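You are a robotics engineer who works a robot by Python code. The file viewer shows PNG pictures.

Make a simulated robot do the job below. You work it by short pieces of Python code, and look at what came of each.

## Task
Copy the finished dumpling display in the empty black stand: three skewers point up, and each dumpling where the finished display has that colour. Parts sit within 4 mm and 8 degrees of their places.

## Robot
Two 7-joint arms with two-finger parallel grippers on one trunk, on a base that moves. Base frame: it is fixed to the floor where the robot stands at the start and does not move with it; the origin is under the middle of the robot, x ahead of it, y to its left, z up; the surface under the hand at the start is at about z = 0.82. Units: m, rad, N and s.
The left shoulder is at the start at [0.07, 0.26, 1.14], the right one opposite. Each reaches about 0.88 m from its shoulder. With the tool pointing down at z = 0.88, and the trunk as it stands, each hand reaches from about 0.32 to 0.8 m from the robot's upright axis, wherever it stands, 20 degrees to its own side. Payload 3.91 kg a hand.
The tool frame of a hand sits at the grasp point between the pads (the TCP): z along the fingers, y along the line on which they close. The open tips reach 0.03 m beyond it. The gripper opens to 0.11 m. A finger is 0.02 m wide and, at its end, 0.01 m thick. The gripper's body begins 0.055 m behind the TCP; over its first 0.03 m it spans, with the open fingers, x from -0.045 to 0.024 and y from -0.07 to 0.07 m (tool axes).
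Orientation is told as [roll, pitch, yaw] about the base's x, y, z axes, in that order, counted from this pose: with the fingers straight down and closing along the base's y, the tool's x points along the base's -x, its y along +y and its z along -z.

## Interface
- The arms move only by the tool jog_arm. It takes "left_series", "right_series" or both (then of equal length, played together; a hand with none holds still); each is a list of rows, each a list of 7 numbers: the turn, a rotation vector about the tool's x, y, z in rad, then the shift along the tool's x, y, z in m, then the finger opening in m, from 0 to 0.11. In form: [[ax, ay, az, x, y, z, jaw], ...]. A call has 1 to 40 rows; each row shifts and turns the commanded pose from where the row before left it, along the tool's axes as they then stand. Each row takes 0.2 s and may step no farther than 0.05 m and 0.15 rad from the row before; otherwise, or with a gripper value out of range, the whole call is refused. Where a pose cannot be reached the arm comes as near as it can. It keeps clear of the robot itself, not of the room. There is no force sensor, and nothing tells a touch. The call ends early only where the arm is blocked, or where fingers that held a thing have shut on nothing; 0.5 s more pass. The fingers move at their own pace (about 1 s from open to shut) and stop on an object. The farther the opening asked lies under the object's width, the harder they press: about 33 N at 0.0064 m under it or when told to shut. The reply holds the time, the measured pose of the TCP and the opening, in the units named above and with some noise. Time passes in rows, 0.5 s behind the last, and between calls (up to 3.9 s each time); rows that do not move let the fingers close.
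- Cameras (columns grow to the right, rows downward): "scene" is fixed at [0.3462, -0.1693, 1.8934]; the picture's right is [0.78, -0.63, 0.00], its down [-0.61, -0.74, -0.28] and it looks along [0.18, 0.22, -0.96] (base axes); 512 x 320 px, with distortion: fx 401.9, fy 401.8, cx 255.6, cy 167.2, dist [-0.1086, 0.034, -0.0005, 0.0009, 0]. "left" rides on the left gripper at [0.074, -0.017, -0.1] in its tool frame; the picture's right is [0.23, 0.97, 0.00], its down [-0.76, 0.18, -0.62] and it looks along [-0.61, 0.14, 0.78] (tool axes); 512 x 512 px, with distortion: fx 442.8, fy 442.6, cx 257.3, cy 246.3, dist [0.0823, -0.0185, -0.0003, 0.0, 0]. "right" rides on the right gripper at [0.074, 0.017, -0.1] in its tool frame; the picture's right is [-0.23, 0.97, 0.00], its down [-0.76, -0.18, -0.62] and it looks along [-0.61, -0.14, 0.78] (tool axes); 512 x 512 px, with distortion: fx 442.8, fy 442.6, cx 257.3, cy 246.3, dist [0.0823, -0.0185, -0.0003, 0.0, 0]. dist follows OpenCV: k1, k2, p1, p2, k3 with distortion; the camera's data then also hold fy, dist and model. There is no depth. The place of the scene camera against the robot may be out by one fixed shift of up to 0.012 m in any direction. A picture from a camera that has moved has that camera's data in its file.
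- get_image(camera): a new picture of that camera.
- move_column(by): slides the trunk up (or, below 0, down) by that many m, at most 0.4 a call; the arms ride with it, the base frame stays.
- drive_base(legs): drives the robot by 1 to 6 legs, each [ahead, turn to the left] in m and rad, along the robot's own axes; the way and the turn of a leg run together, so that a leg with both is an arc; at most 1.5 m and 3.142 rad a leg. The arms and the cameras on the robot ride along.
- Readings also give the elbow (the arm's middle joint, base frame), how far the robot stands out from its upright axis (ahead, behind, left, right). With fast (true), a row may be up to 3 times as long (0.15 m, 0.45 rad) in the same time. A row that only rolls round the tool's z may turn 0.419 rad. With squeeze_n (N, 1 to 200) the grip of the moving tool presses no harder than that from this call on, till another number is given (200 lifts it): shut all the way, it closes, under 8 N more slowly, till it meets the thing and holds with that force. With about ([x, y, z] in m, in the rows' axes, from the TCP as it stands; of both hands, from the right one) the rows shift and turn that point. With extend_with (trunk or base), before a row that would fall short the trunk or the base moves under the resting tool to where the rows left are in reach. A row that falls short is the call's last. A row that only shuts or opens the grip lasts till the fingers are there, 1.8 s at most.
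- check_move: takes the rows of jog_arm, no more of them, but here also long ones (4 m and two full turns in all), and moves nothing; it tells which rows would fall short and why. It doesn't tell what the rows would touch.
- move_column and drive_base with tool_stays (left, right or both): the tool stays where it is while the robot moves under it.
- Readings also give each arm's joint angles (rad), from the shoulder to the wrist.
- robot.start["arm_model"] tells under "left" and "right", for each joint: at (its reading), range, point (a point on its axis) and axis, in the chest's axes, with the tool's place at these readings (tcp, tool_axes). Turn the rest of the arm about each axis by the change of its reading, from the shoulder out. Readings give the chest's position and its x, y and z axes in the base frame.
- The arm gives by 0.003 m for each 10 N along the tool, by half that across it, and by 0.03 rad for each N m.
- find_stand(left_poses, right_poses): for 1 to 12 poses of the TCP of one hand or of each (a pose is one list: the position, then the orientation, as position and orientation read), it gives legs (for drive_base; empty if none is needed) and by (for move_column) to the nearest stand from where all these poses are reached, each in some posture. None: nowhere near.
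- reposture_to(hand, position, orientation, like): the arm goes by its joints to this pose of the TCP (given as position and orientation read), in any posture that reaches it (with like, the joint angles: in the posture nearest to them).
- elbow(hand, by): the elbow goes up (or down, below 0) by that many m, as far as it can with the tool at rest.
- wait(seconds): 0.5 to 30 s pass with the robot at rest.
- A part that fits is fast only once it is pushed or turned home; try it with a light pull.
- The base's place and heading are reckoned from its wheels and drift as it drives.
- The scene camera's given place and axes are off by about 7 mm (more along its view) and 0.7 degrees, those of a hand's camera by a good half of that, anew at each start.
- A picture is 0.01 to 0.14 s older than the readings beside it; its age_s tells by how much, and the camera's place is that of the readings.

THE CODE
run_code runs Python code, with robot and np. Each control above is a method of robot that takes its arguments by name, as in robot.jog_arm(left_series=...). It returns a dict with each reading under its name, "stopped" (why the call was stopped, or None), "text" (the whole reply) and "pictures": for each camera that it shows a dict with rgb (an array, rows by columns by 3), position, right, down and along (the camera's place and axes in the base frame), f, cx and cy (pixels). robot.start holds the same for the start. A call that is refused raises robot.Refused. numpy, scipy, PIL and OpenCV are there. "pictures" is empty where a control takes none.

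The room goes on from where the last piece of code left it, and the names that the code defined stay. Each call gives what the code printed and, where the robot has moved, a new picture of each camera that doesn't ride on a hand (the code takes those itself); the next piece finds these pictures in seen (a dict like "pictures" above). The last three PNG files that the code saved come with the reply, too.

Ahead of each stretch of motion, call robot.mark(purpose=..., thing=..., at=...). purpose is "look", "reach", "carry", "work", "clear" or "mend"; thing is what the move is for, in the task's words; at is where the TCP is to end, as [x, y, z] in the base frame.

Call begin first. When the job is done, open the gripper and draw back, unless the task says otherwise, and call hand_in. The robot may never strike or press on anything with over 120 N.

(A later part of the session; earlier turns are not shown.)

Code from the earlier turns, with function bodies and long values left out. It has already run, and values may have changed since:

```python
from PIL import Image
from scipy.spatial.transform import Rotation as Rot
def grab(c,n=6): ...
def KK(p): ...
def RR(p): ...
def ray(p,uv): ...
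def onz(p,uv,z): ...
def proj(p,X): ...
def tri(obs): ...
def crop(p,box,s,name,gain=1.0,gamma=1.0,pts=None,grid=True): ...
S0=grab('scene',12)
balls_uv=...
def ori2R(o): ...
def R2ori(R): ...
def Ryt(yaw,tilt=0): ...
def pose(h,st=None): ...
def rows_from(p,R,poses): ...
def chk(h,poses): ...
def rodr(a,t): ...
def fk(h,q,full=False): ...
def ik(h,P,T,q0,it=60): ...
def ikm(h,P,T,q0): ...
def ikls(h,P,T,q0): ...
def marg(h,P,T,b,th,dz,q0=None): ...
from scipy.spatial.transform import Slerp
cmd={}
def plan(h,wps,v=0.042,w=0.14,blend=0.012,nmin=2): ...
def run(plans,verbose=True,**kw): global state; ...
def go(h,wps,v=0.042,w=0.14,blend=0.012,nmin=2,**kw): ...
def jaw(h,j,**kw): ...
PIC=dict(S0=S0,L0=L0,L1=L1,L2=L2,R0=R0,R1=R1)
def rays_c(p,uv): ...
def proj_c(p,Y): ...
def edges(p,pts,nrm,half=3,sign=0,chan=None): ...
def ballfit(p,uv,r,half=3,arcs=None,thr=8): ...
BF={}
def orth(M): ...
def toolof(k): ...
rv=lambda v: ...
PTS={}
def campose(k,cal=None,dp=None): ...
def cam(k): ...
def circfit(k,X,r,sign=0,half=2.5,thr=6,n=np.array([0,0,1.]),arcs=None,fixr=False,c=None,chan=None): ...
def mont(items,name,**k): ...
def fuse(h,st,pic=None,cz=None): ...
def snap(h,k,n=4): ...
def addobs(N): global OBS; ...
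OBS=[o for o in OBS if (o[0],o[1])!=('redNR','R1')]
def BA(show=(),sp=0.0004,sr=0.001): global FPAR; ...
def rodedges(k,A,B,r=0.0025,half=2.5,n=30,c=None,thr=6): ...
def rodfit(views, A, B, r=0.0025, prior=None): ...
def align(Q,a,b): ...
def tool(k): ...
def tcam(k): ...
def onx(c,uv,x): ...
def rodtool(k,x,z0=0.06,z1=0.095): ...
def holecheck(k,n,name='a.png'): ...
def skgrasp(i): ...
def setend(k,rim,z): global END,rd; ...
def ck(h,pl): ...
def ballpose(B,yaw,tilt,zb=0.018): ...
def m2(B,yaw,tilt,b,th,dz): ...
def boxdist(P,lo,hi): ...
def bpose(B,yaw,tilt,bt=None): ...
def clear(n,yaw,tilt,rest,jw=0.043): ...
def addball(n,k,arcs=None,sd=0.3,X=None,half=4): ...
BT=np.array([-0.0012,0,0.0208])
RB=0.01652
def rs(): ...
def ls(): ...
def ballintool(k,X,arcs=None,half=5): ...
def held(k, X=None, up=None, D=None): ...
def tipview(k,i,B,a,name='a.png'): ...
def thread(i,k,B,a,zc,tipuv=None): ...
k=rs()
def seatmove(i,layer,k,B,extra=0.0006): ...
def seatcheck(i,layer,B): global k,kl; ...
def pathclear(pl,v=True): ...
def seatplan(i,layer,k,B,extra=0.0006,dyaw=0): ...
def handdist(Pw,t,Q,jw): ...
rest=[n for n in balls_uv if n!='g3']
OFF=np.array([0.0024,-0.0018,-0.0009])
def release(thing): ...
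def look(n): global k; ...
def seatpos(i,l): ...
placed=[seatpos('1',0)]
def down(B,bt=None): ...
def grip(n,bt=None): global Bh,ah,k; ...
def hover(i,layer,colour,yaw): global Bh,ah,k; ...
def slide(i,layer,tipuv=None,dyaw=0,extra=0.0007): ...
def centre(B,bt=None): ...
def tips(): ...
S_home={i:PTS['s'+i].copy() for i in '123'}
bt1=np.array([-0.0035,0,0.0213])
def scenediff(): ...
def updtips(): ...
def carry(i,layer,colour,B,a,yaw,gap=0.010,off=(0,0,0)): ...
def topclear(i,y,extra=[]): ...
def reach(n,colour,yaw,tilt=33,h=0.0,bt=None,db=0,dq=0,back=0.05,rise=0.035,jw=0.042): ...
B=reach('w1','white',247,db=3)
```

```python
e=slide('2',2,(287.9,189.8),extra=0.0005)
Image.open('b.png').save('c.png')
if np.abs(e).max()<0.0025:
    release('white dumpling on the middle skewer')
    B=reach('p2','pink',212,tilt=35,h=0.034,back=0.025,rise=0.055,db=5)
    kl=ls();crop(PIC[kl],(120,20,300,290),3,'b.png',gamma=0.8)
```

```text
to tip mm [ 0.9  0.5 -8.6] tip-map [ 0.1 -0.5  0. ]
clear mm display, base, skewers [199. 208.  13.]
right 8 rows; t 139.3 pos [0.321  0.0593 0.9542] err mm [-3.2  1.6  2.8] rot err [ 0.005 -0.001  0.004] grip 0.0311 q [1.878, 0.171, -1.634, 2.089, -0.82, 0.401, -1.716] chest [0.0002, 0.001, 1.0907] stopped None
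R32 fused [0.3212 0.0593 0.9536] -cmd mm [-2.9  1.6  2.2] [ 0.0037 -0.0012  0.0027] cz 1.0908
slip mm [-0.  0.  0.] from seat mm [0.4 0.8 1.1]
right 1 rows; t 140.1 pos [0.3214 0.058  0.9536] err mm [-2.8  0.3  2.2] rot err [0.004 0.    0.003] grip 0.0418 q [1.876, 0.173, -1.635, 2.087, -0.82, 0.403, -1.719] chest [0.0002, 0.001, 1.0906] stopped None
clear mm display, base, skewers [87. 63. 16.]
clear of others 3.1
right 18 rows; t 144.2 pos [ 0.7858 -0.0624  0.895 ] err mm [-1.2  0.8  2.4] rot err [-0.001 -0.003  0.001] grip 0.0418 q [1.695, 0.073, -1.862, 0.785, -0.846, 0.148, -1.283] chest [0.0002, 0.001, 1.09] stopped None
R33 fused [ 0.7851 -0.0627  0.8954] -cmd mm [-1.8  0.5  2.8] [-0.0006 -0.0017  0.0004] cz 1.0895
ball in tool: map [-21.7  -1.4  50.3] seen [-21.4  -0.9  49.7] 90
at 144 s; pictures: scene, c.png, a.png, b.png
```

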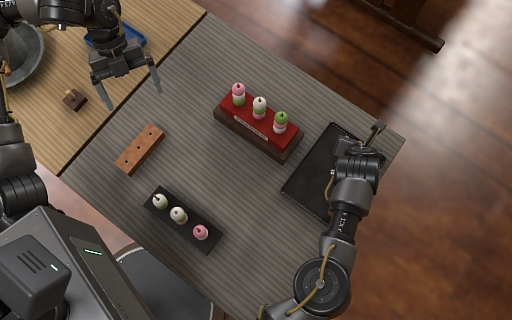

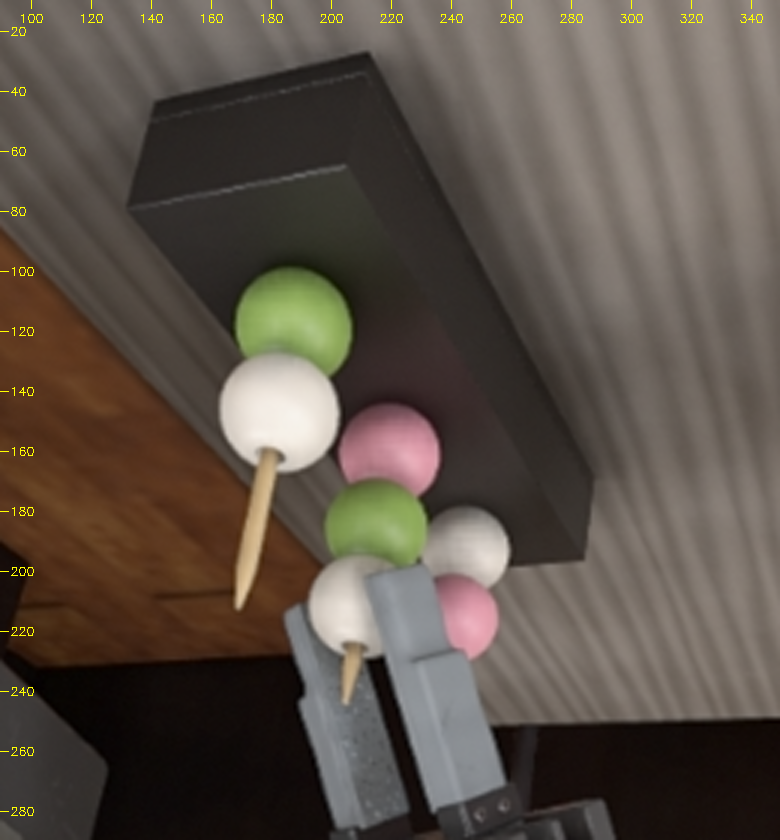

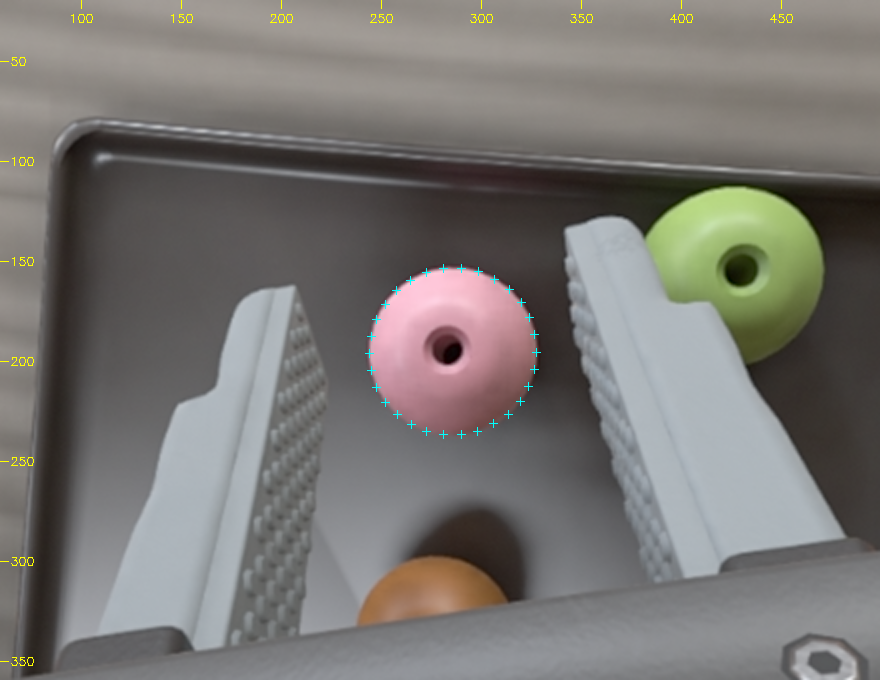

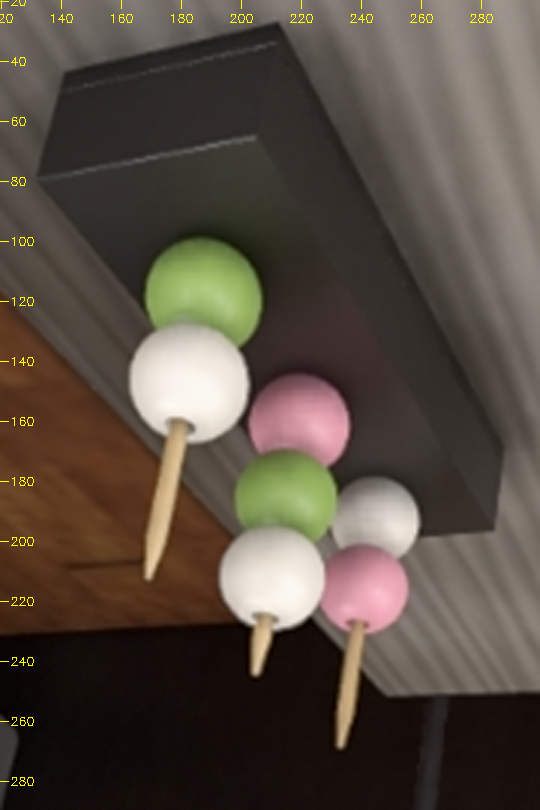

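```python
addball('g1',k,arcs=[(215,420)]);print(onz(cam(k),BF['g1',k]['uv'],0.8416)-PTS['g1'],onz(cam(k),[o[2] for o in OBS if o[:2]==('p2',k)][0],0.8416)-PTS['p2'])
updtips()
bt2=np.array([-0.002,0,0.021])
down(B,bt2);grip('p2',bt2);crop(PIC[k],(0,0,512,400),2,'b.png',gamma=0.6);hover('1',2,'pink',312)
```

```text
[ 0.0005 -0.0003 -0.0002] [ 0.0002 -0.0004 -0.0002]
tip 1 moved (side view) mm [ 1.2 -0.4 -0.2] fit 0.01
tip 2 moved (side view) mm [ 0.4 -0.1 -0. ] fit 0.0
tip 3 moved (side view) mm [ 0.3  0.1 -0.5] fit 0.01
right 4 rows; t 145.4 pos [ 0.7843 -0.0615  0.8598] err mm [-2.7  0.7  1.8] rot err [-0.001 -0.003  0.002] grip 0.0418 q [1.637, 0.068, -1.874, 0.775, -0.798, 0.12, -1.295] chest [0.0003, 0.001, 1.0901] stopped None
right 1 rows; t 146.9 pos [ 0.7838 -0.0615  0.8601] err mm [-3.2  0.7  2.1] rot err [-0.001 -0.002  0.002] grip 0.0316 q [1.639, 0.07, -1.873, 0.78, -0.799, 0.119, -1.293] chest [0.0003, 0.0009, 1.09] stopped None
R34 fused [ 0.7844 -0.061   0.861 ] -cmd mm [-2.7  1.2  3. ] [-0.0015 -0.0022  0.0023] cz 1.0896
R34 ball [-2.04  0.04 20.5 ] axis [ 0.5771 -0.0039 -0.8167] axis in base [-0.0006  0.0071  1.    ] hole r 2.85 res 0.1 0.0
clear mm display, base, skewers [84. 80. 18.]
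right 19 rows; t 151.1 pos [0.303  0.1218 1.0084] err mm [-4.2  0.7 -0.4] rot err [ 0.003 -0.002  0.002] grip 0.0316 q [1.955, 0.03, -1.541, 1.936, -0.799, 0.524, -1.646] chest [0.0003, 0.001, 1.0901] stopped None
R35 fused [0.3039 0.1224 1.0092] -cmd mm [-3.3  1.3  0.4] [ 0.0014 -0.0021  0.003 ] cz 1.0893
R35 ball [-2.16  0.01 20.55] axis [ 0.5762  0.0009 -0.8173] axis in base [0.0086 0.0041 1.    ] hole r 2.92 res 0.1 0.03
pred tip [289.8 196.9] wanted [286.4 196.9] offset base mm [ 1.1  0.7 -0. ] gap 8.4
at 151 s; pictures: scene, c.png, b.png, a.png
```

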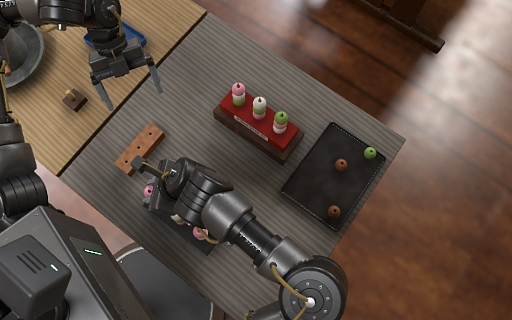

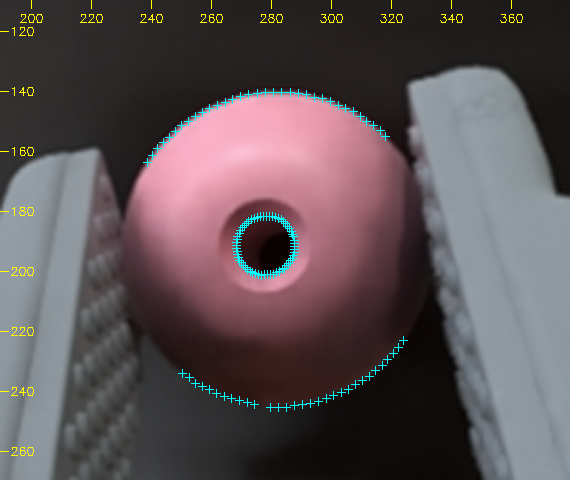

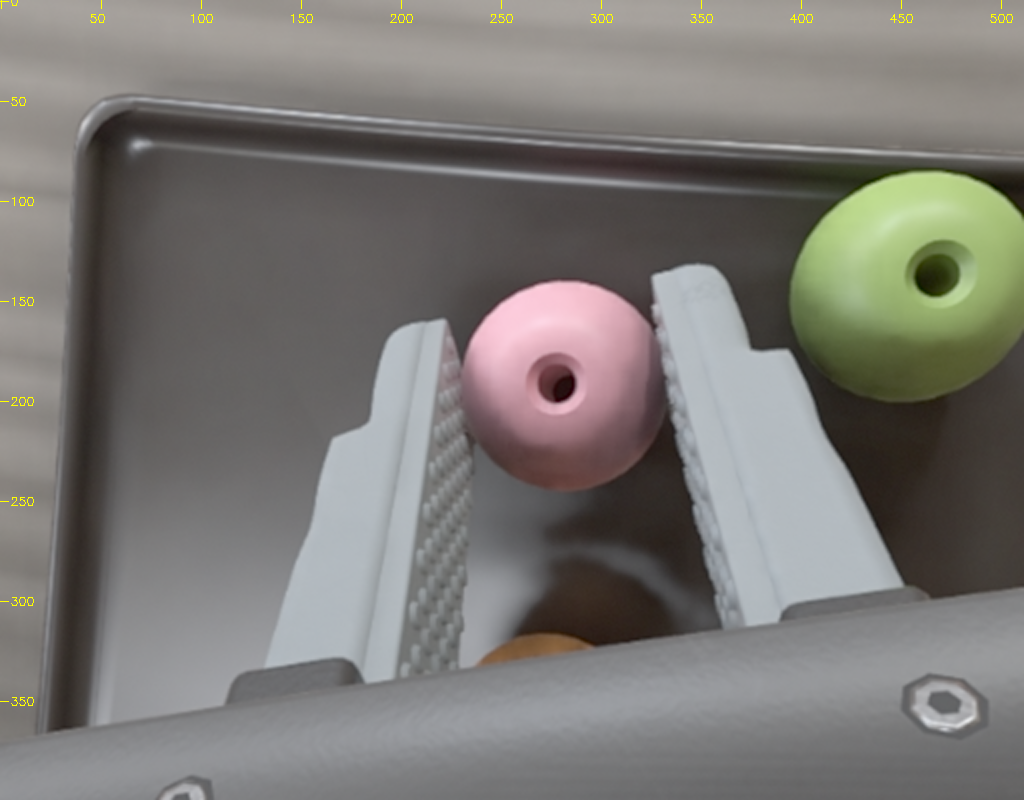

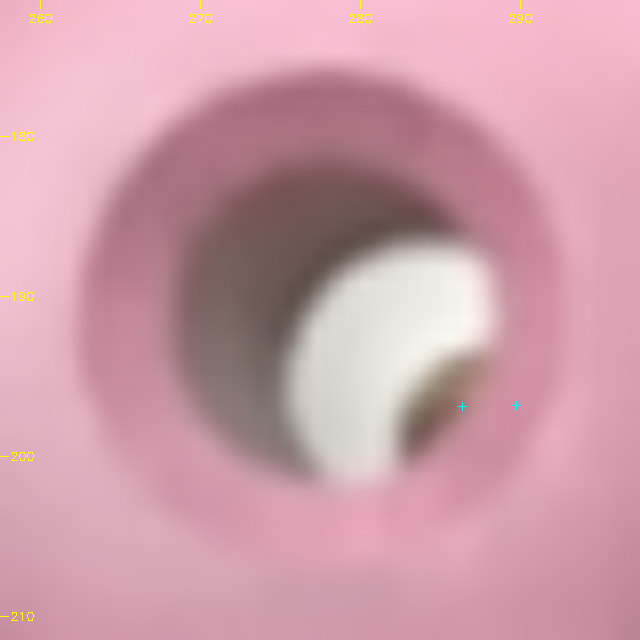

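```python
e=slide('1',2,(287.3,198.4),extra=0.0003)
Image.open('b.png').save('c.png')
if np.abs(e).max()<0.0025:
    release('pink dumpling on the left skewer')
    B=reach('g1','green',210,tilt=36,h=0.0,bt=bt1,back=0.025,rise=0.06,db=8)
    kl=ls();crop(PIC[kl],(120,20,300,290),3,'b.png',gamma=0.8)
```

```text
to tip mm [ 0.5 -0.3 -8.4] tip-map [-0.5 -1.   0. ]
clear mm display, base, skewers [190. 223.  13.]
right 8 rows; t 153.0 pos [0.3048 0.1215 0.9529] err mm [-2.4  0.8  1.4] rot err [ 0.003 -0.002  0.002] grip 0.0316 q [1.857, 0.012, -1.621, 1.96, -0.785, 0.407, -1.707] chest [0.0002, 0.0008, 1.0902] stopped None
R36 fused [0.3046 0.1222 0.9529] -cmd mm [-2.6  1.6  1.4] [ 0.0019 -0.0022  0.0028] cz 1.0899
slip mm [-0.1  0.   0.1] from seat mm [1.3 0.  0.5]
right 1 rows; t 153.9 pos [0.3054 0.1216 0.9526] err mm [-1.8  0.9  1.1] rot err [ 0.003 -0.002  0.002] grip 0.0417 q [1.857, 0.014, -1.621, 1.963, -0.785, 0.405, -1.705] chest [0.0003, 0.001, 1.0901] stopped None
clear mm display, base, skewers [90. 70. 16.]
clear of others 3.1
right 21 rows; t 158.5 pos [ 0.8169 -0.1037  0.8627] err mm [-1.7  1.1  2.5] rot err [ 0.004 -0.003  0.005] grip 0.0417 q [1.616, 0.038, -1.925, 0.541, -0.764, 0.267, -1.381] chest [0.0003, 0.001, 1.0906] stopped None
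R37 fused [ 0.8168 -0.1029  0.8629] -cmd mm [-1.8  1.9  2.7] [ 0.0034 -0.0025  0.0053] cz 1.09
ball in tool: map [-5.1 -0.1 22.4] seen [-4.8  0.6 22.6] 78
at 159 s; pictures: scene, c.png, a.png, b.png
```

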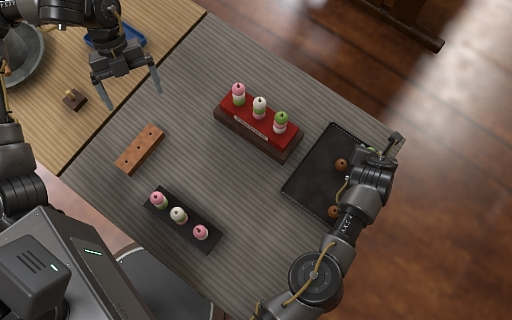

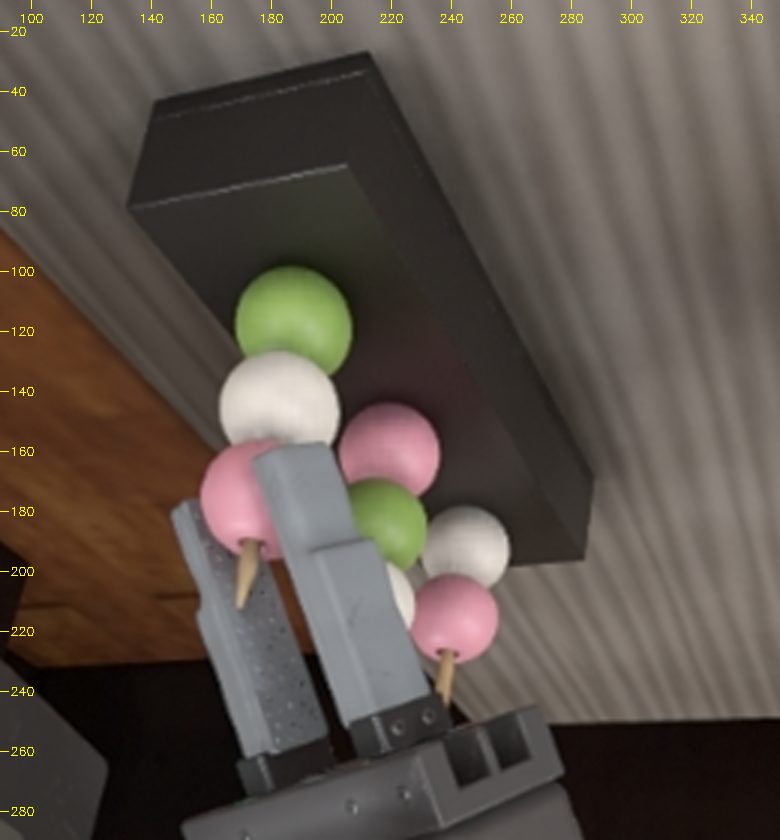

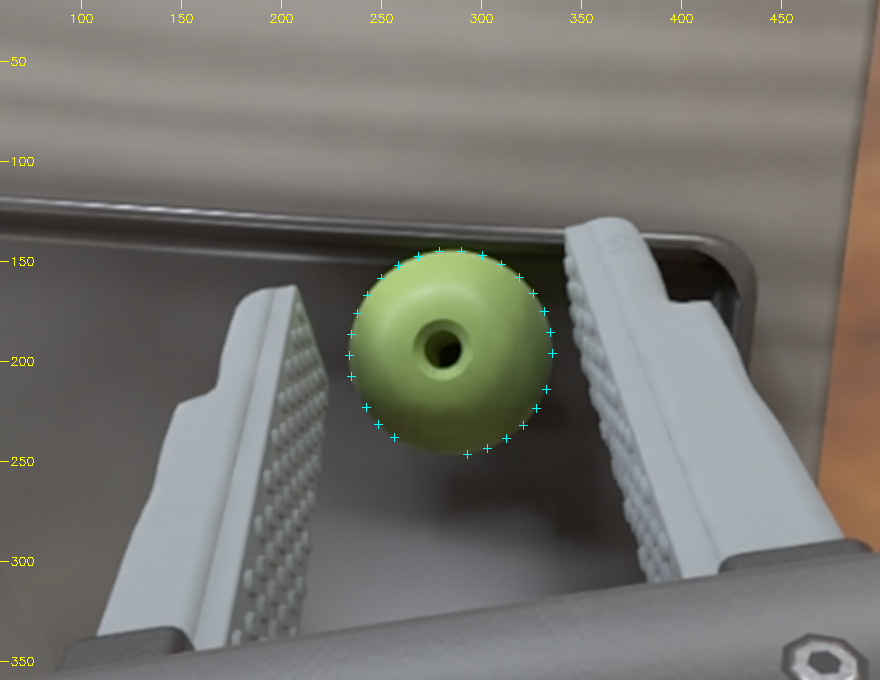

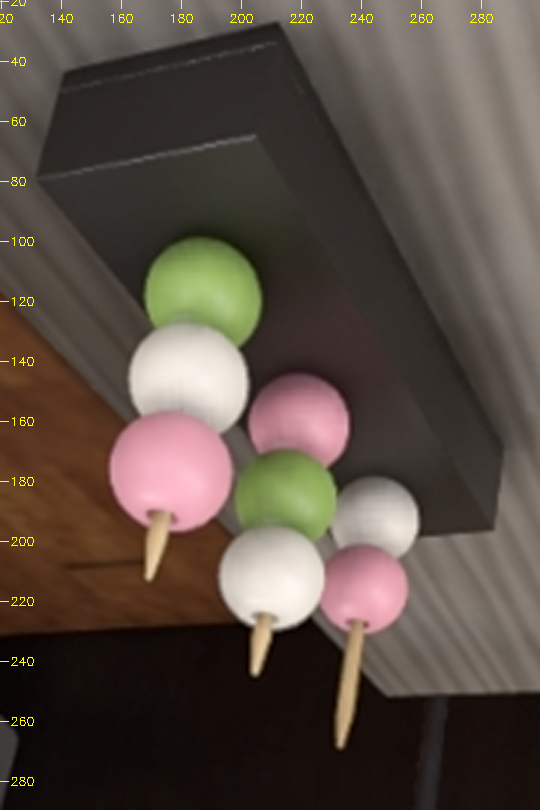

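```python
updtips()
down(B,bt1);grip('g1',bt1);hover('3',2,'green',305)
```

```text
tip 1 moved (side view) mm [ 1.4 -0.6  0. ] fit 0.01
tip 2 moved (side view) mm [ 0.4 -0.1  0. ] fit 0.0
tip 3 moved (side view) mm [ 0.3  0.1 -0.5] fit 0.01
right 2 rows; t 159.3 pos [ 0.8166 -0.1038  0.86  ] err mm [-2.1  1.6  1.7] rot err [ 0.004 -0.003  0.005] grip 0.0417 q [1.611, 0.037, -1.929, 0.536, -0.761, 0.269, -1.382] chest [0.0003, 0.0009, 1.0906] stopped None
right 1 rows; t 160.9 pos [ 0.817  -0.1046  0.862 ] err mm [-1.7  0.8  3.7] rot err [ 0.004 -0.003  0.005] grip 0.0313 q [1.613, 0.037, -1.929, 0.536, -0.761, 0.271, -1.384] chest [0.0003, 0.0009, 1.0906] stopped None
R38 fused [ 0.8171 -0.1039  0.8611] -cmd mm [-1.6  1.5  2.8] [ 0.0028 -0.0022  0.0055] cz 1.0902
R38 ball [-3.58  0.03 20.69] axis [ 0.5916 -0.0082 -0.8062] axis in base [-0.0023  0.0067  1.    ] hole r 2.85 res 0.09 0.0
clear mm display, base, skewers [113. 114.  18.]
right 18 rows; t 164.7 pos [ 0.3373 -0.0043  1.0109] err mm [-2.4 -0.2  1.1] rot err [ 0.005 -0.002 -0.   ] grip 0.0313 q [1.944, 0.407, -1.56, 2.168, -0.819, 0.546, -1.66] chest [0.0003, 0.0009, 1.0906] stopped None
R39 fused [ 0.3365 -0.0037  1.0107] -cmd mm [-3.3  0.4  0.9] [ 0.0048 -0.0019  0.0012] cz 1.0905
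R39 ball [-3.81  0.05 20.92] axis [ 0.593  -0.0091 -0.8051] axis in base [0.0008 0.0004 1.    ] hole r 2.9 res 0.11 0.02
pred tip [291.6 198.9] wanted [288.1 201.2] offset base mm [ 0.8  1.3 -0. ] gap 8.7
at 165 s; pictures: scene, c.png, a.png
```

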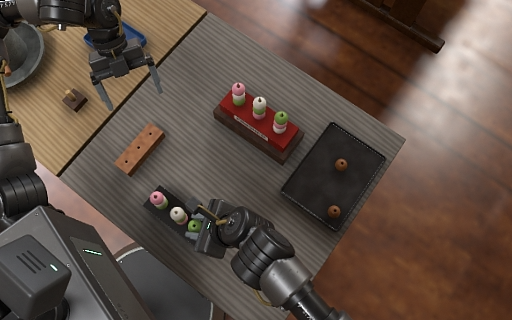

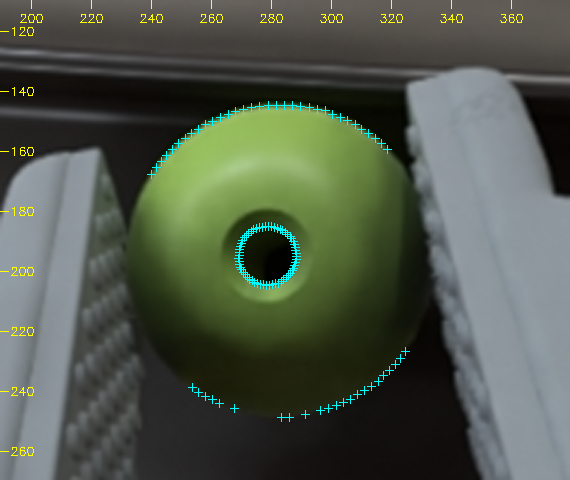

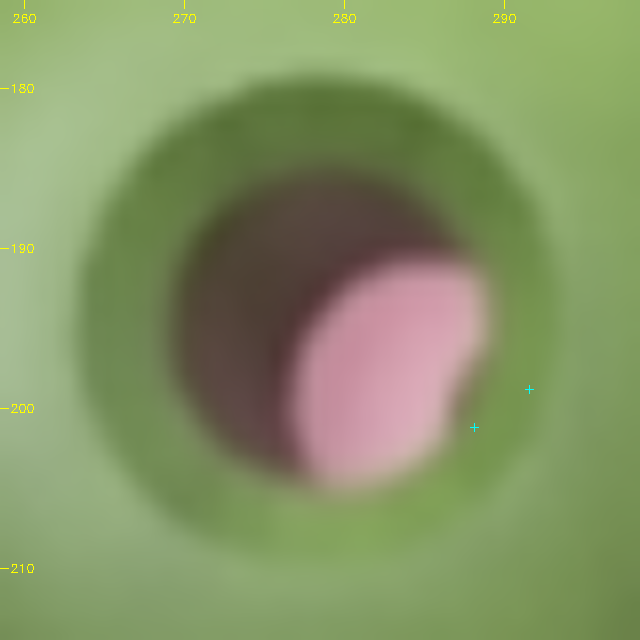

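```python
e=slide('3',2,(291,200.2),extra=0.0003)
if np.abs(e).max()<0.0025:
    p,Q,j=cmd['right'];b=-Q[:,2]*[1,1,0];b/=np.linalg.norm(b);end=np.array([0.43,-0.15,1.08])
    robot.mark(purpose='clear',thing='green dumpling on the right skewer',at=list(end))
    jaw('right',0.042)
    pl=plan('right',[(p+b*0.035+[0,0,0.045],Q,0.055,0.03),(end,Q,0.11)]);assert pathclear(pl)>0.008;tx=ck('right',pl);assert 'every row' in tx,tx
    run({'right':pl});k=rs();kl=ls();PIC['S2']=grab('scene',10)
    crop(PIC[kl],(110,15,310,290),3,'a.png',gamma=0.8);crop(PIC[k],(0,0,512,400),2,'b.png',gamma=0.8);crop(PIC['S2'],(100,60,420,280),5,'c.png',gamma=0.8,grid=False)
    scenediff();tips()
```

```text
to tip mm [ 0.8  0.8 -8.7] tip-map [-0.  -0.5  0. ]
clear mm display, base, skewers [221. 208.  13.]
right 8 rows; t 166.5 pos [ 0.3372 -0.0021  0.9533] err mm [-3.   1.4  1.1] rot err [0.007 0.    0.004] grip 0.0313 q [1.836, 0.391, -1.627, 2.19, -0.82, 0.414, -1.737] chest [0.0002, 0.0009, 1.0907] stopped None
R40 fused [ 0.3371 -0.0025  0.9533] -cmd mm [-3.2  1.   1.1] [ 0.0063 -0.0004  0.0028] cz 1.0903
slip mm [ 0.   0.  -0.1] from seat mm [0.7 0.7 0. ]
right 1 rows; t 167.1 pos [ 0.3377 -0.0027  0.9528] err mm [-2.5  0.8  0.6] rot err [0.007 0.    0.004] grip 0.0423 q [1.836, 0.391, -1.627, 2.189, -0.822, 0.415, -1.74] chest [0.0003, 0.0009, 1.0906] stopped None
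clear mm display, base, skewers [220. 208.  18.]
right 8 rows; t 169.1 pos [ 0.4275 -0.1497  1.0808] err mm [-2.5  0.3  0.8] rot err [ 0.004  0.002 -0.002] grip 0.1099 q [2.149, 0.668, -1.714, 1.871, -1.091, 0.99, -2.196] chest [-0.0002, 0.0001, 1.0884] stopped None
R41 fused [ 0.4267 -0.1495  1.0816] -cmd mm [-3.3  0.5  1.6] [ 0.0038  0.0027 -0.0024] cz 1.0889
moved px {'dg': array([-0.01, -0.02]), 'dp': array([-0.  ,  0.01]), 'b1': array([-0.07, -0.15]), 'b2': array([0.01, 0.02])}
tip 1 moved (side view) mm [ 1.4 -0.6  0.1] fit 0.01
tip 2 moved (side view) mm [ 0.4 -0.2  0.1] fit 0.0
tip 3 moved (side view) mm [ 0.2  0.1 -0.3] fit 0.01
at 169 s; pictures: scene, a.png, b.png, c.png
```

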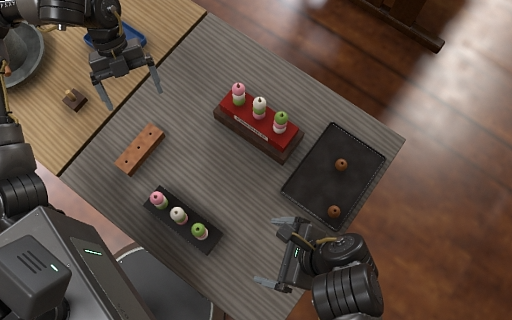

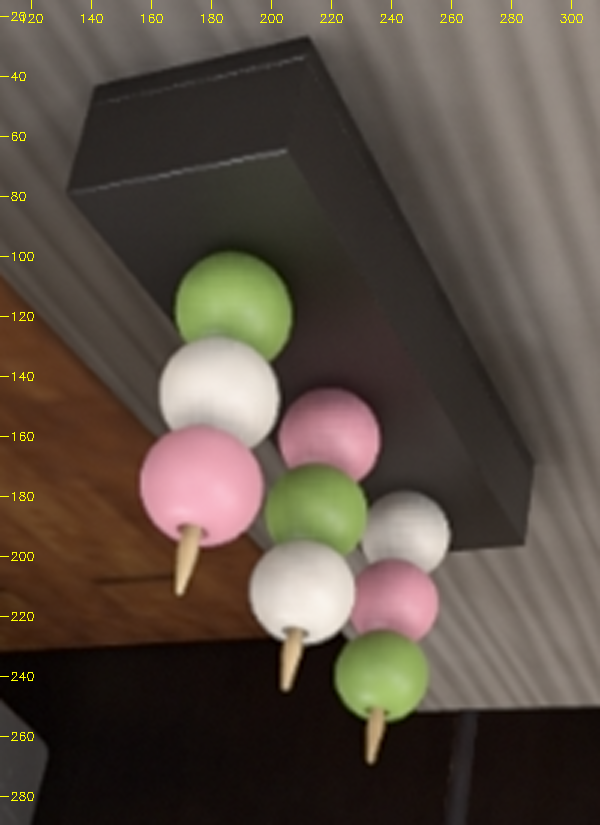

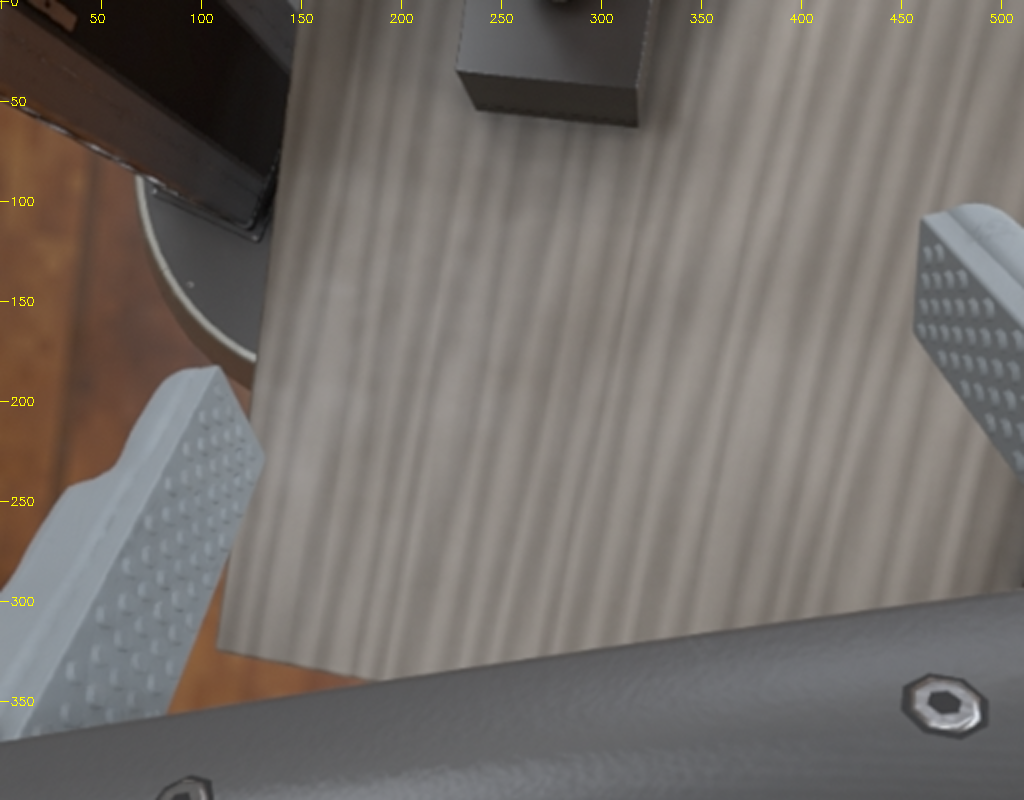

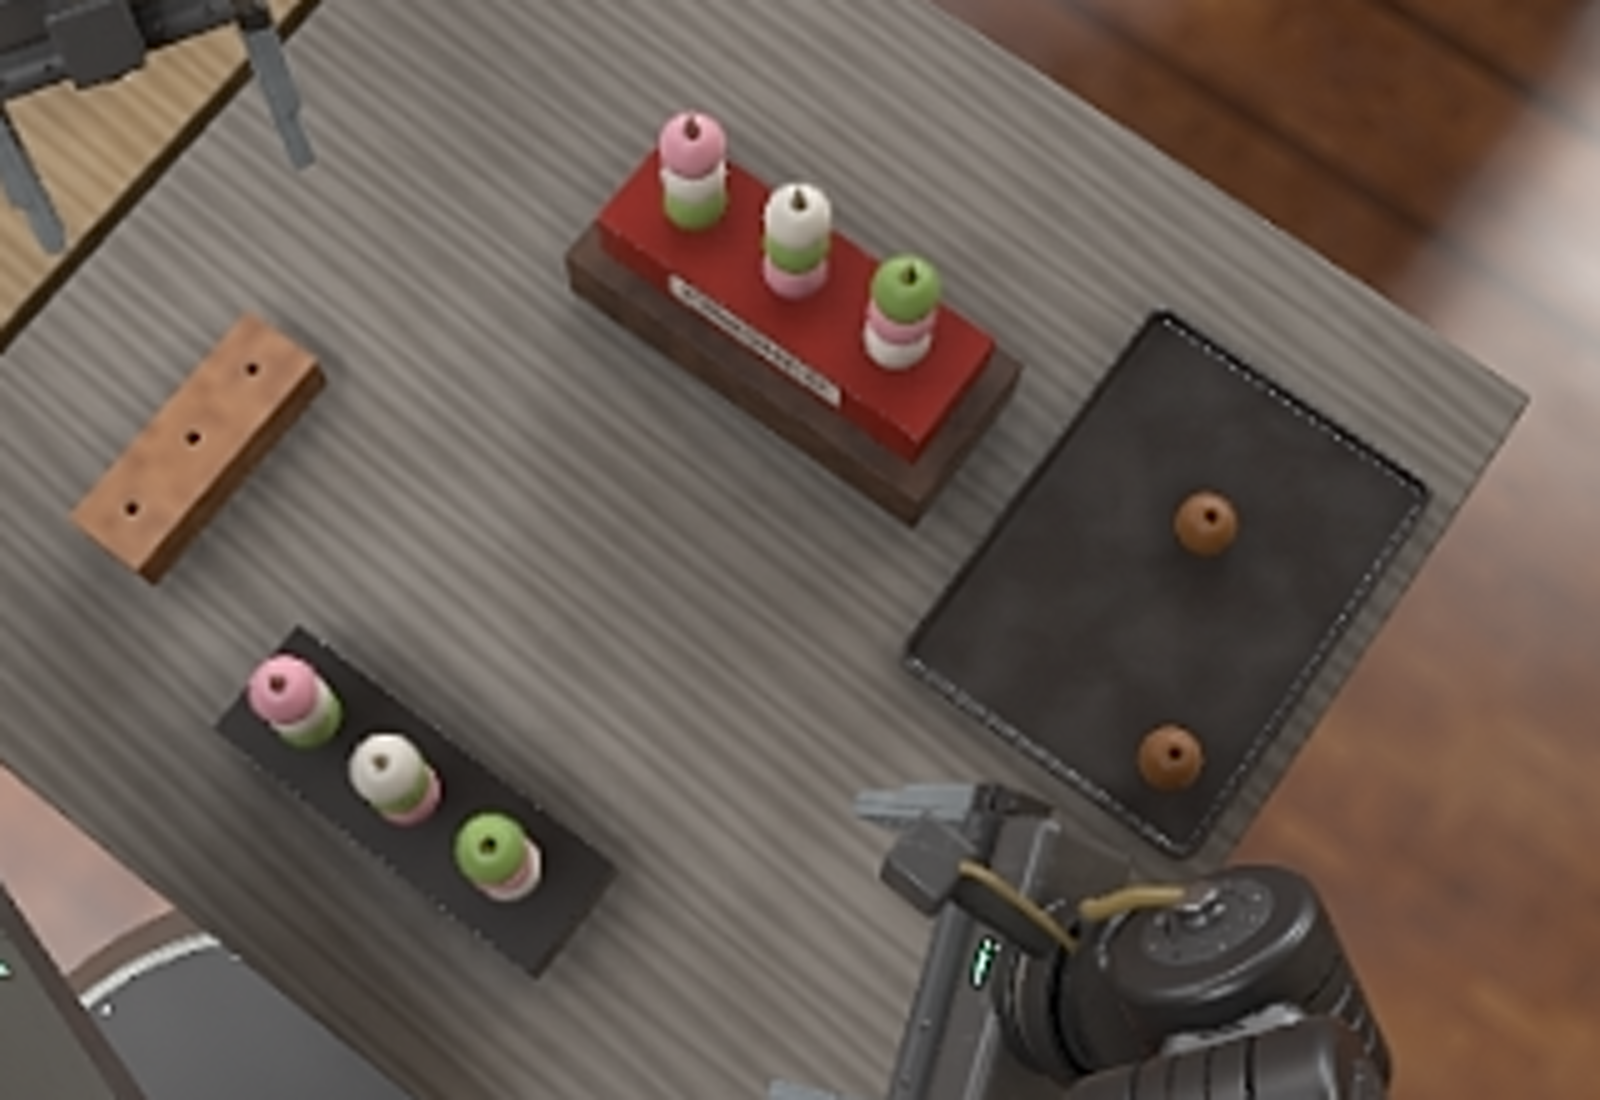

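```python
c=cam(kl)
for i in '123':
    H=PTS['h'+i];row=[]
    for l in range(3):
        X=seatpos(i,l);f=ballfit(c,proj(c,X),RB/np.linalg.norm(X-c['position'])*c['f']*1.03,3);d=ray(c,f['uv']);s=((H-c['position'])[:2]@d[:2])/(d[:2]@d[:2])
        row.append(((c['position']+s*d-X)*1e3).round(1))
    fs=ballfit(PIC['S2'],proj(cam('S2'),X),7,2);T,_=tri([(c,f['uv']),(cam('S2'),fs['uv'])])
    print(i,row,'top by two cameras',((T-X)*1e3).round(1),'lean deg',round(np.degrees(np.linalg.norm((T-H)[:2])/0.0725),1),'tip over top ball',round((PTS['s'+i][2]-T[2])*1e3,1))
c0=cam('L0');d=ray(c0,(146,145.3));s=((PTS['dp']-c0['position'])[:2]@d[:2])/(d[:2]@d[:2]);print('display tip over top ball',(c0['position']+s*d-PTS['dp'])*1e3)
```

```text
1 [array([-0.1,  0. ,  0.1]), array([ 0.8, -0.3,  0.2]), array([ 1.1, -0.4,  0.2])] top by two cameras [ 1.  -0.7 -0. ] lean deg 1.0 tip over top ball 34.1
2 [array([ 0.3, -0.1,  0.4]), array([ 0.2, -0. , -0. ]), array([ 0.3, -0.1, -0.1])] top by two cameras [0.6 1.3 0.6] lean deg 1.2 tip over top ball 33.3
3 [array([ 1.2, -0.2,  0. ]), array([ 0.4, -0.1, -0.4]), array([ 0.3, -0.1, -0.1])] top by two cameras [0.5 0.6 0.2] lean deg 0.6 tip over top ball 34.0
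display tip over top ball [ 0.0556  0.1942 33.4624]
at 169 s; pictures: none, as the robot has not moved
```

Request:
hand_in()

```text
Handed in.
```

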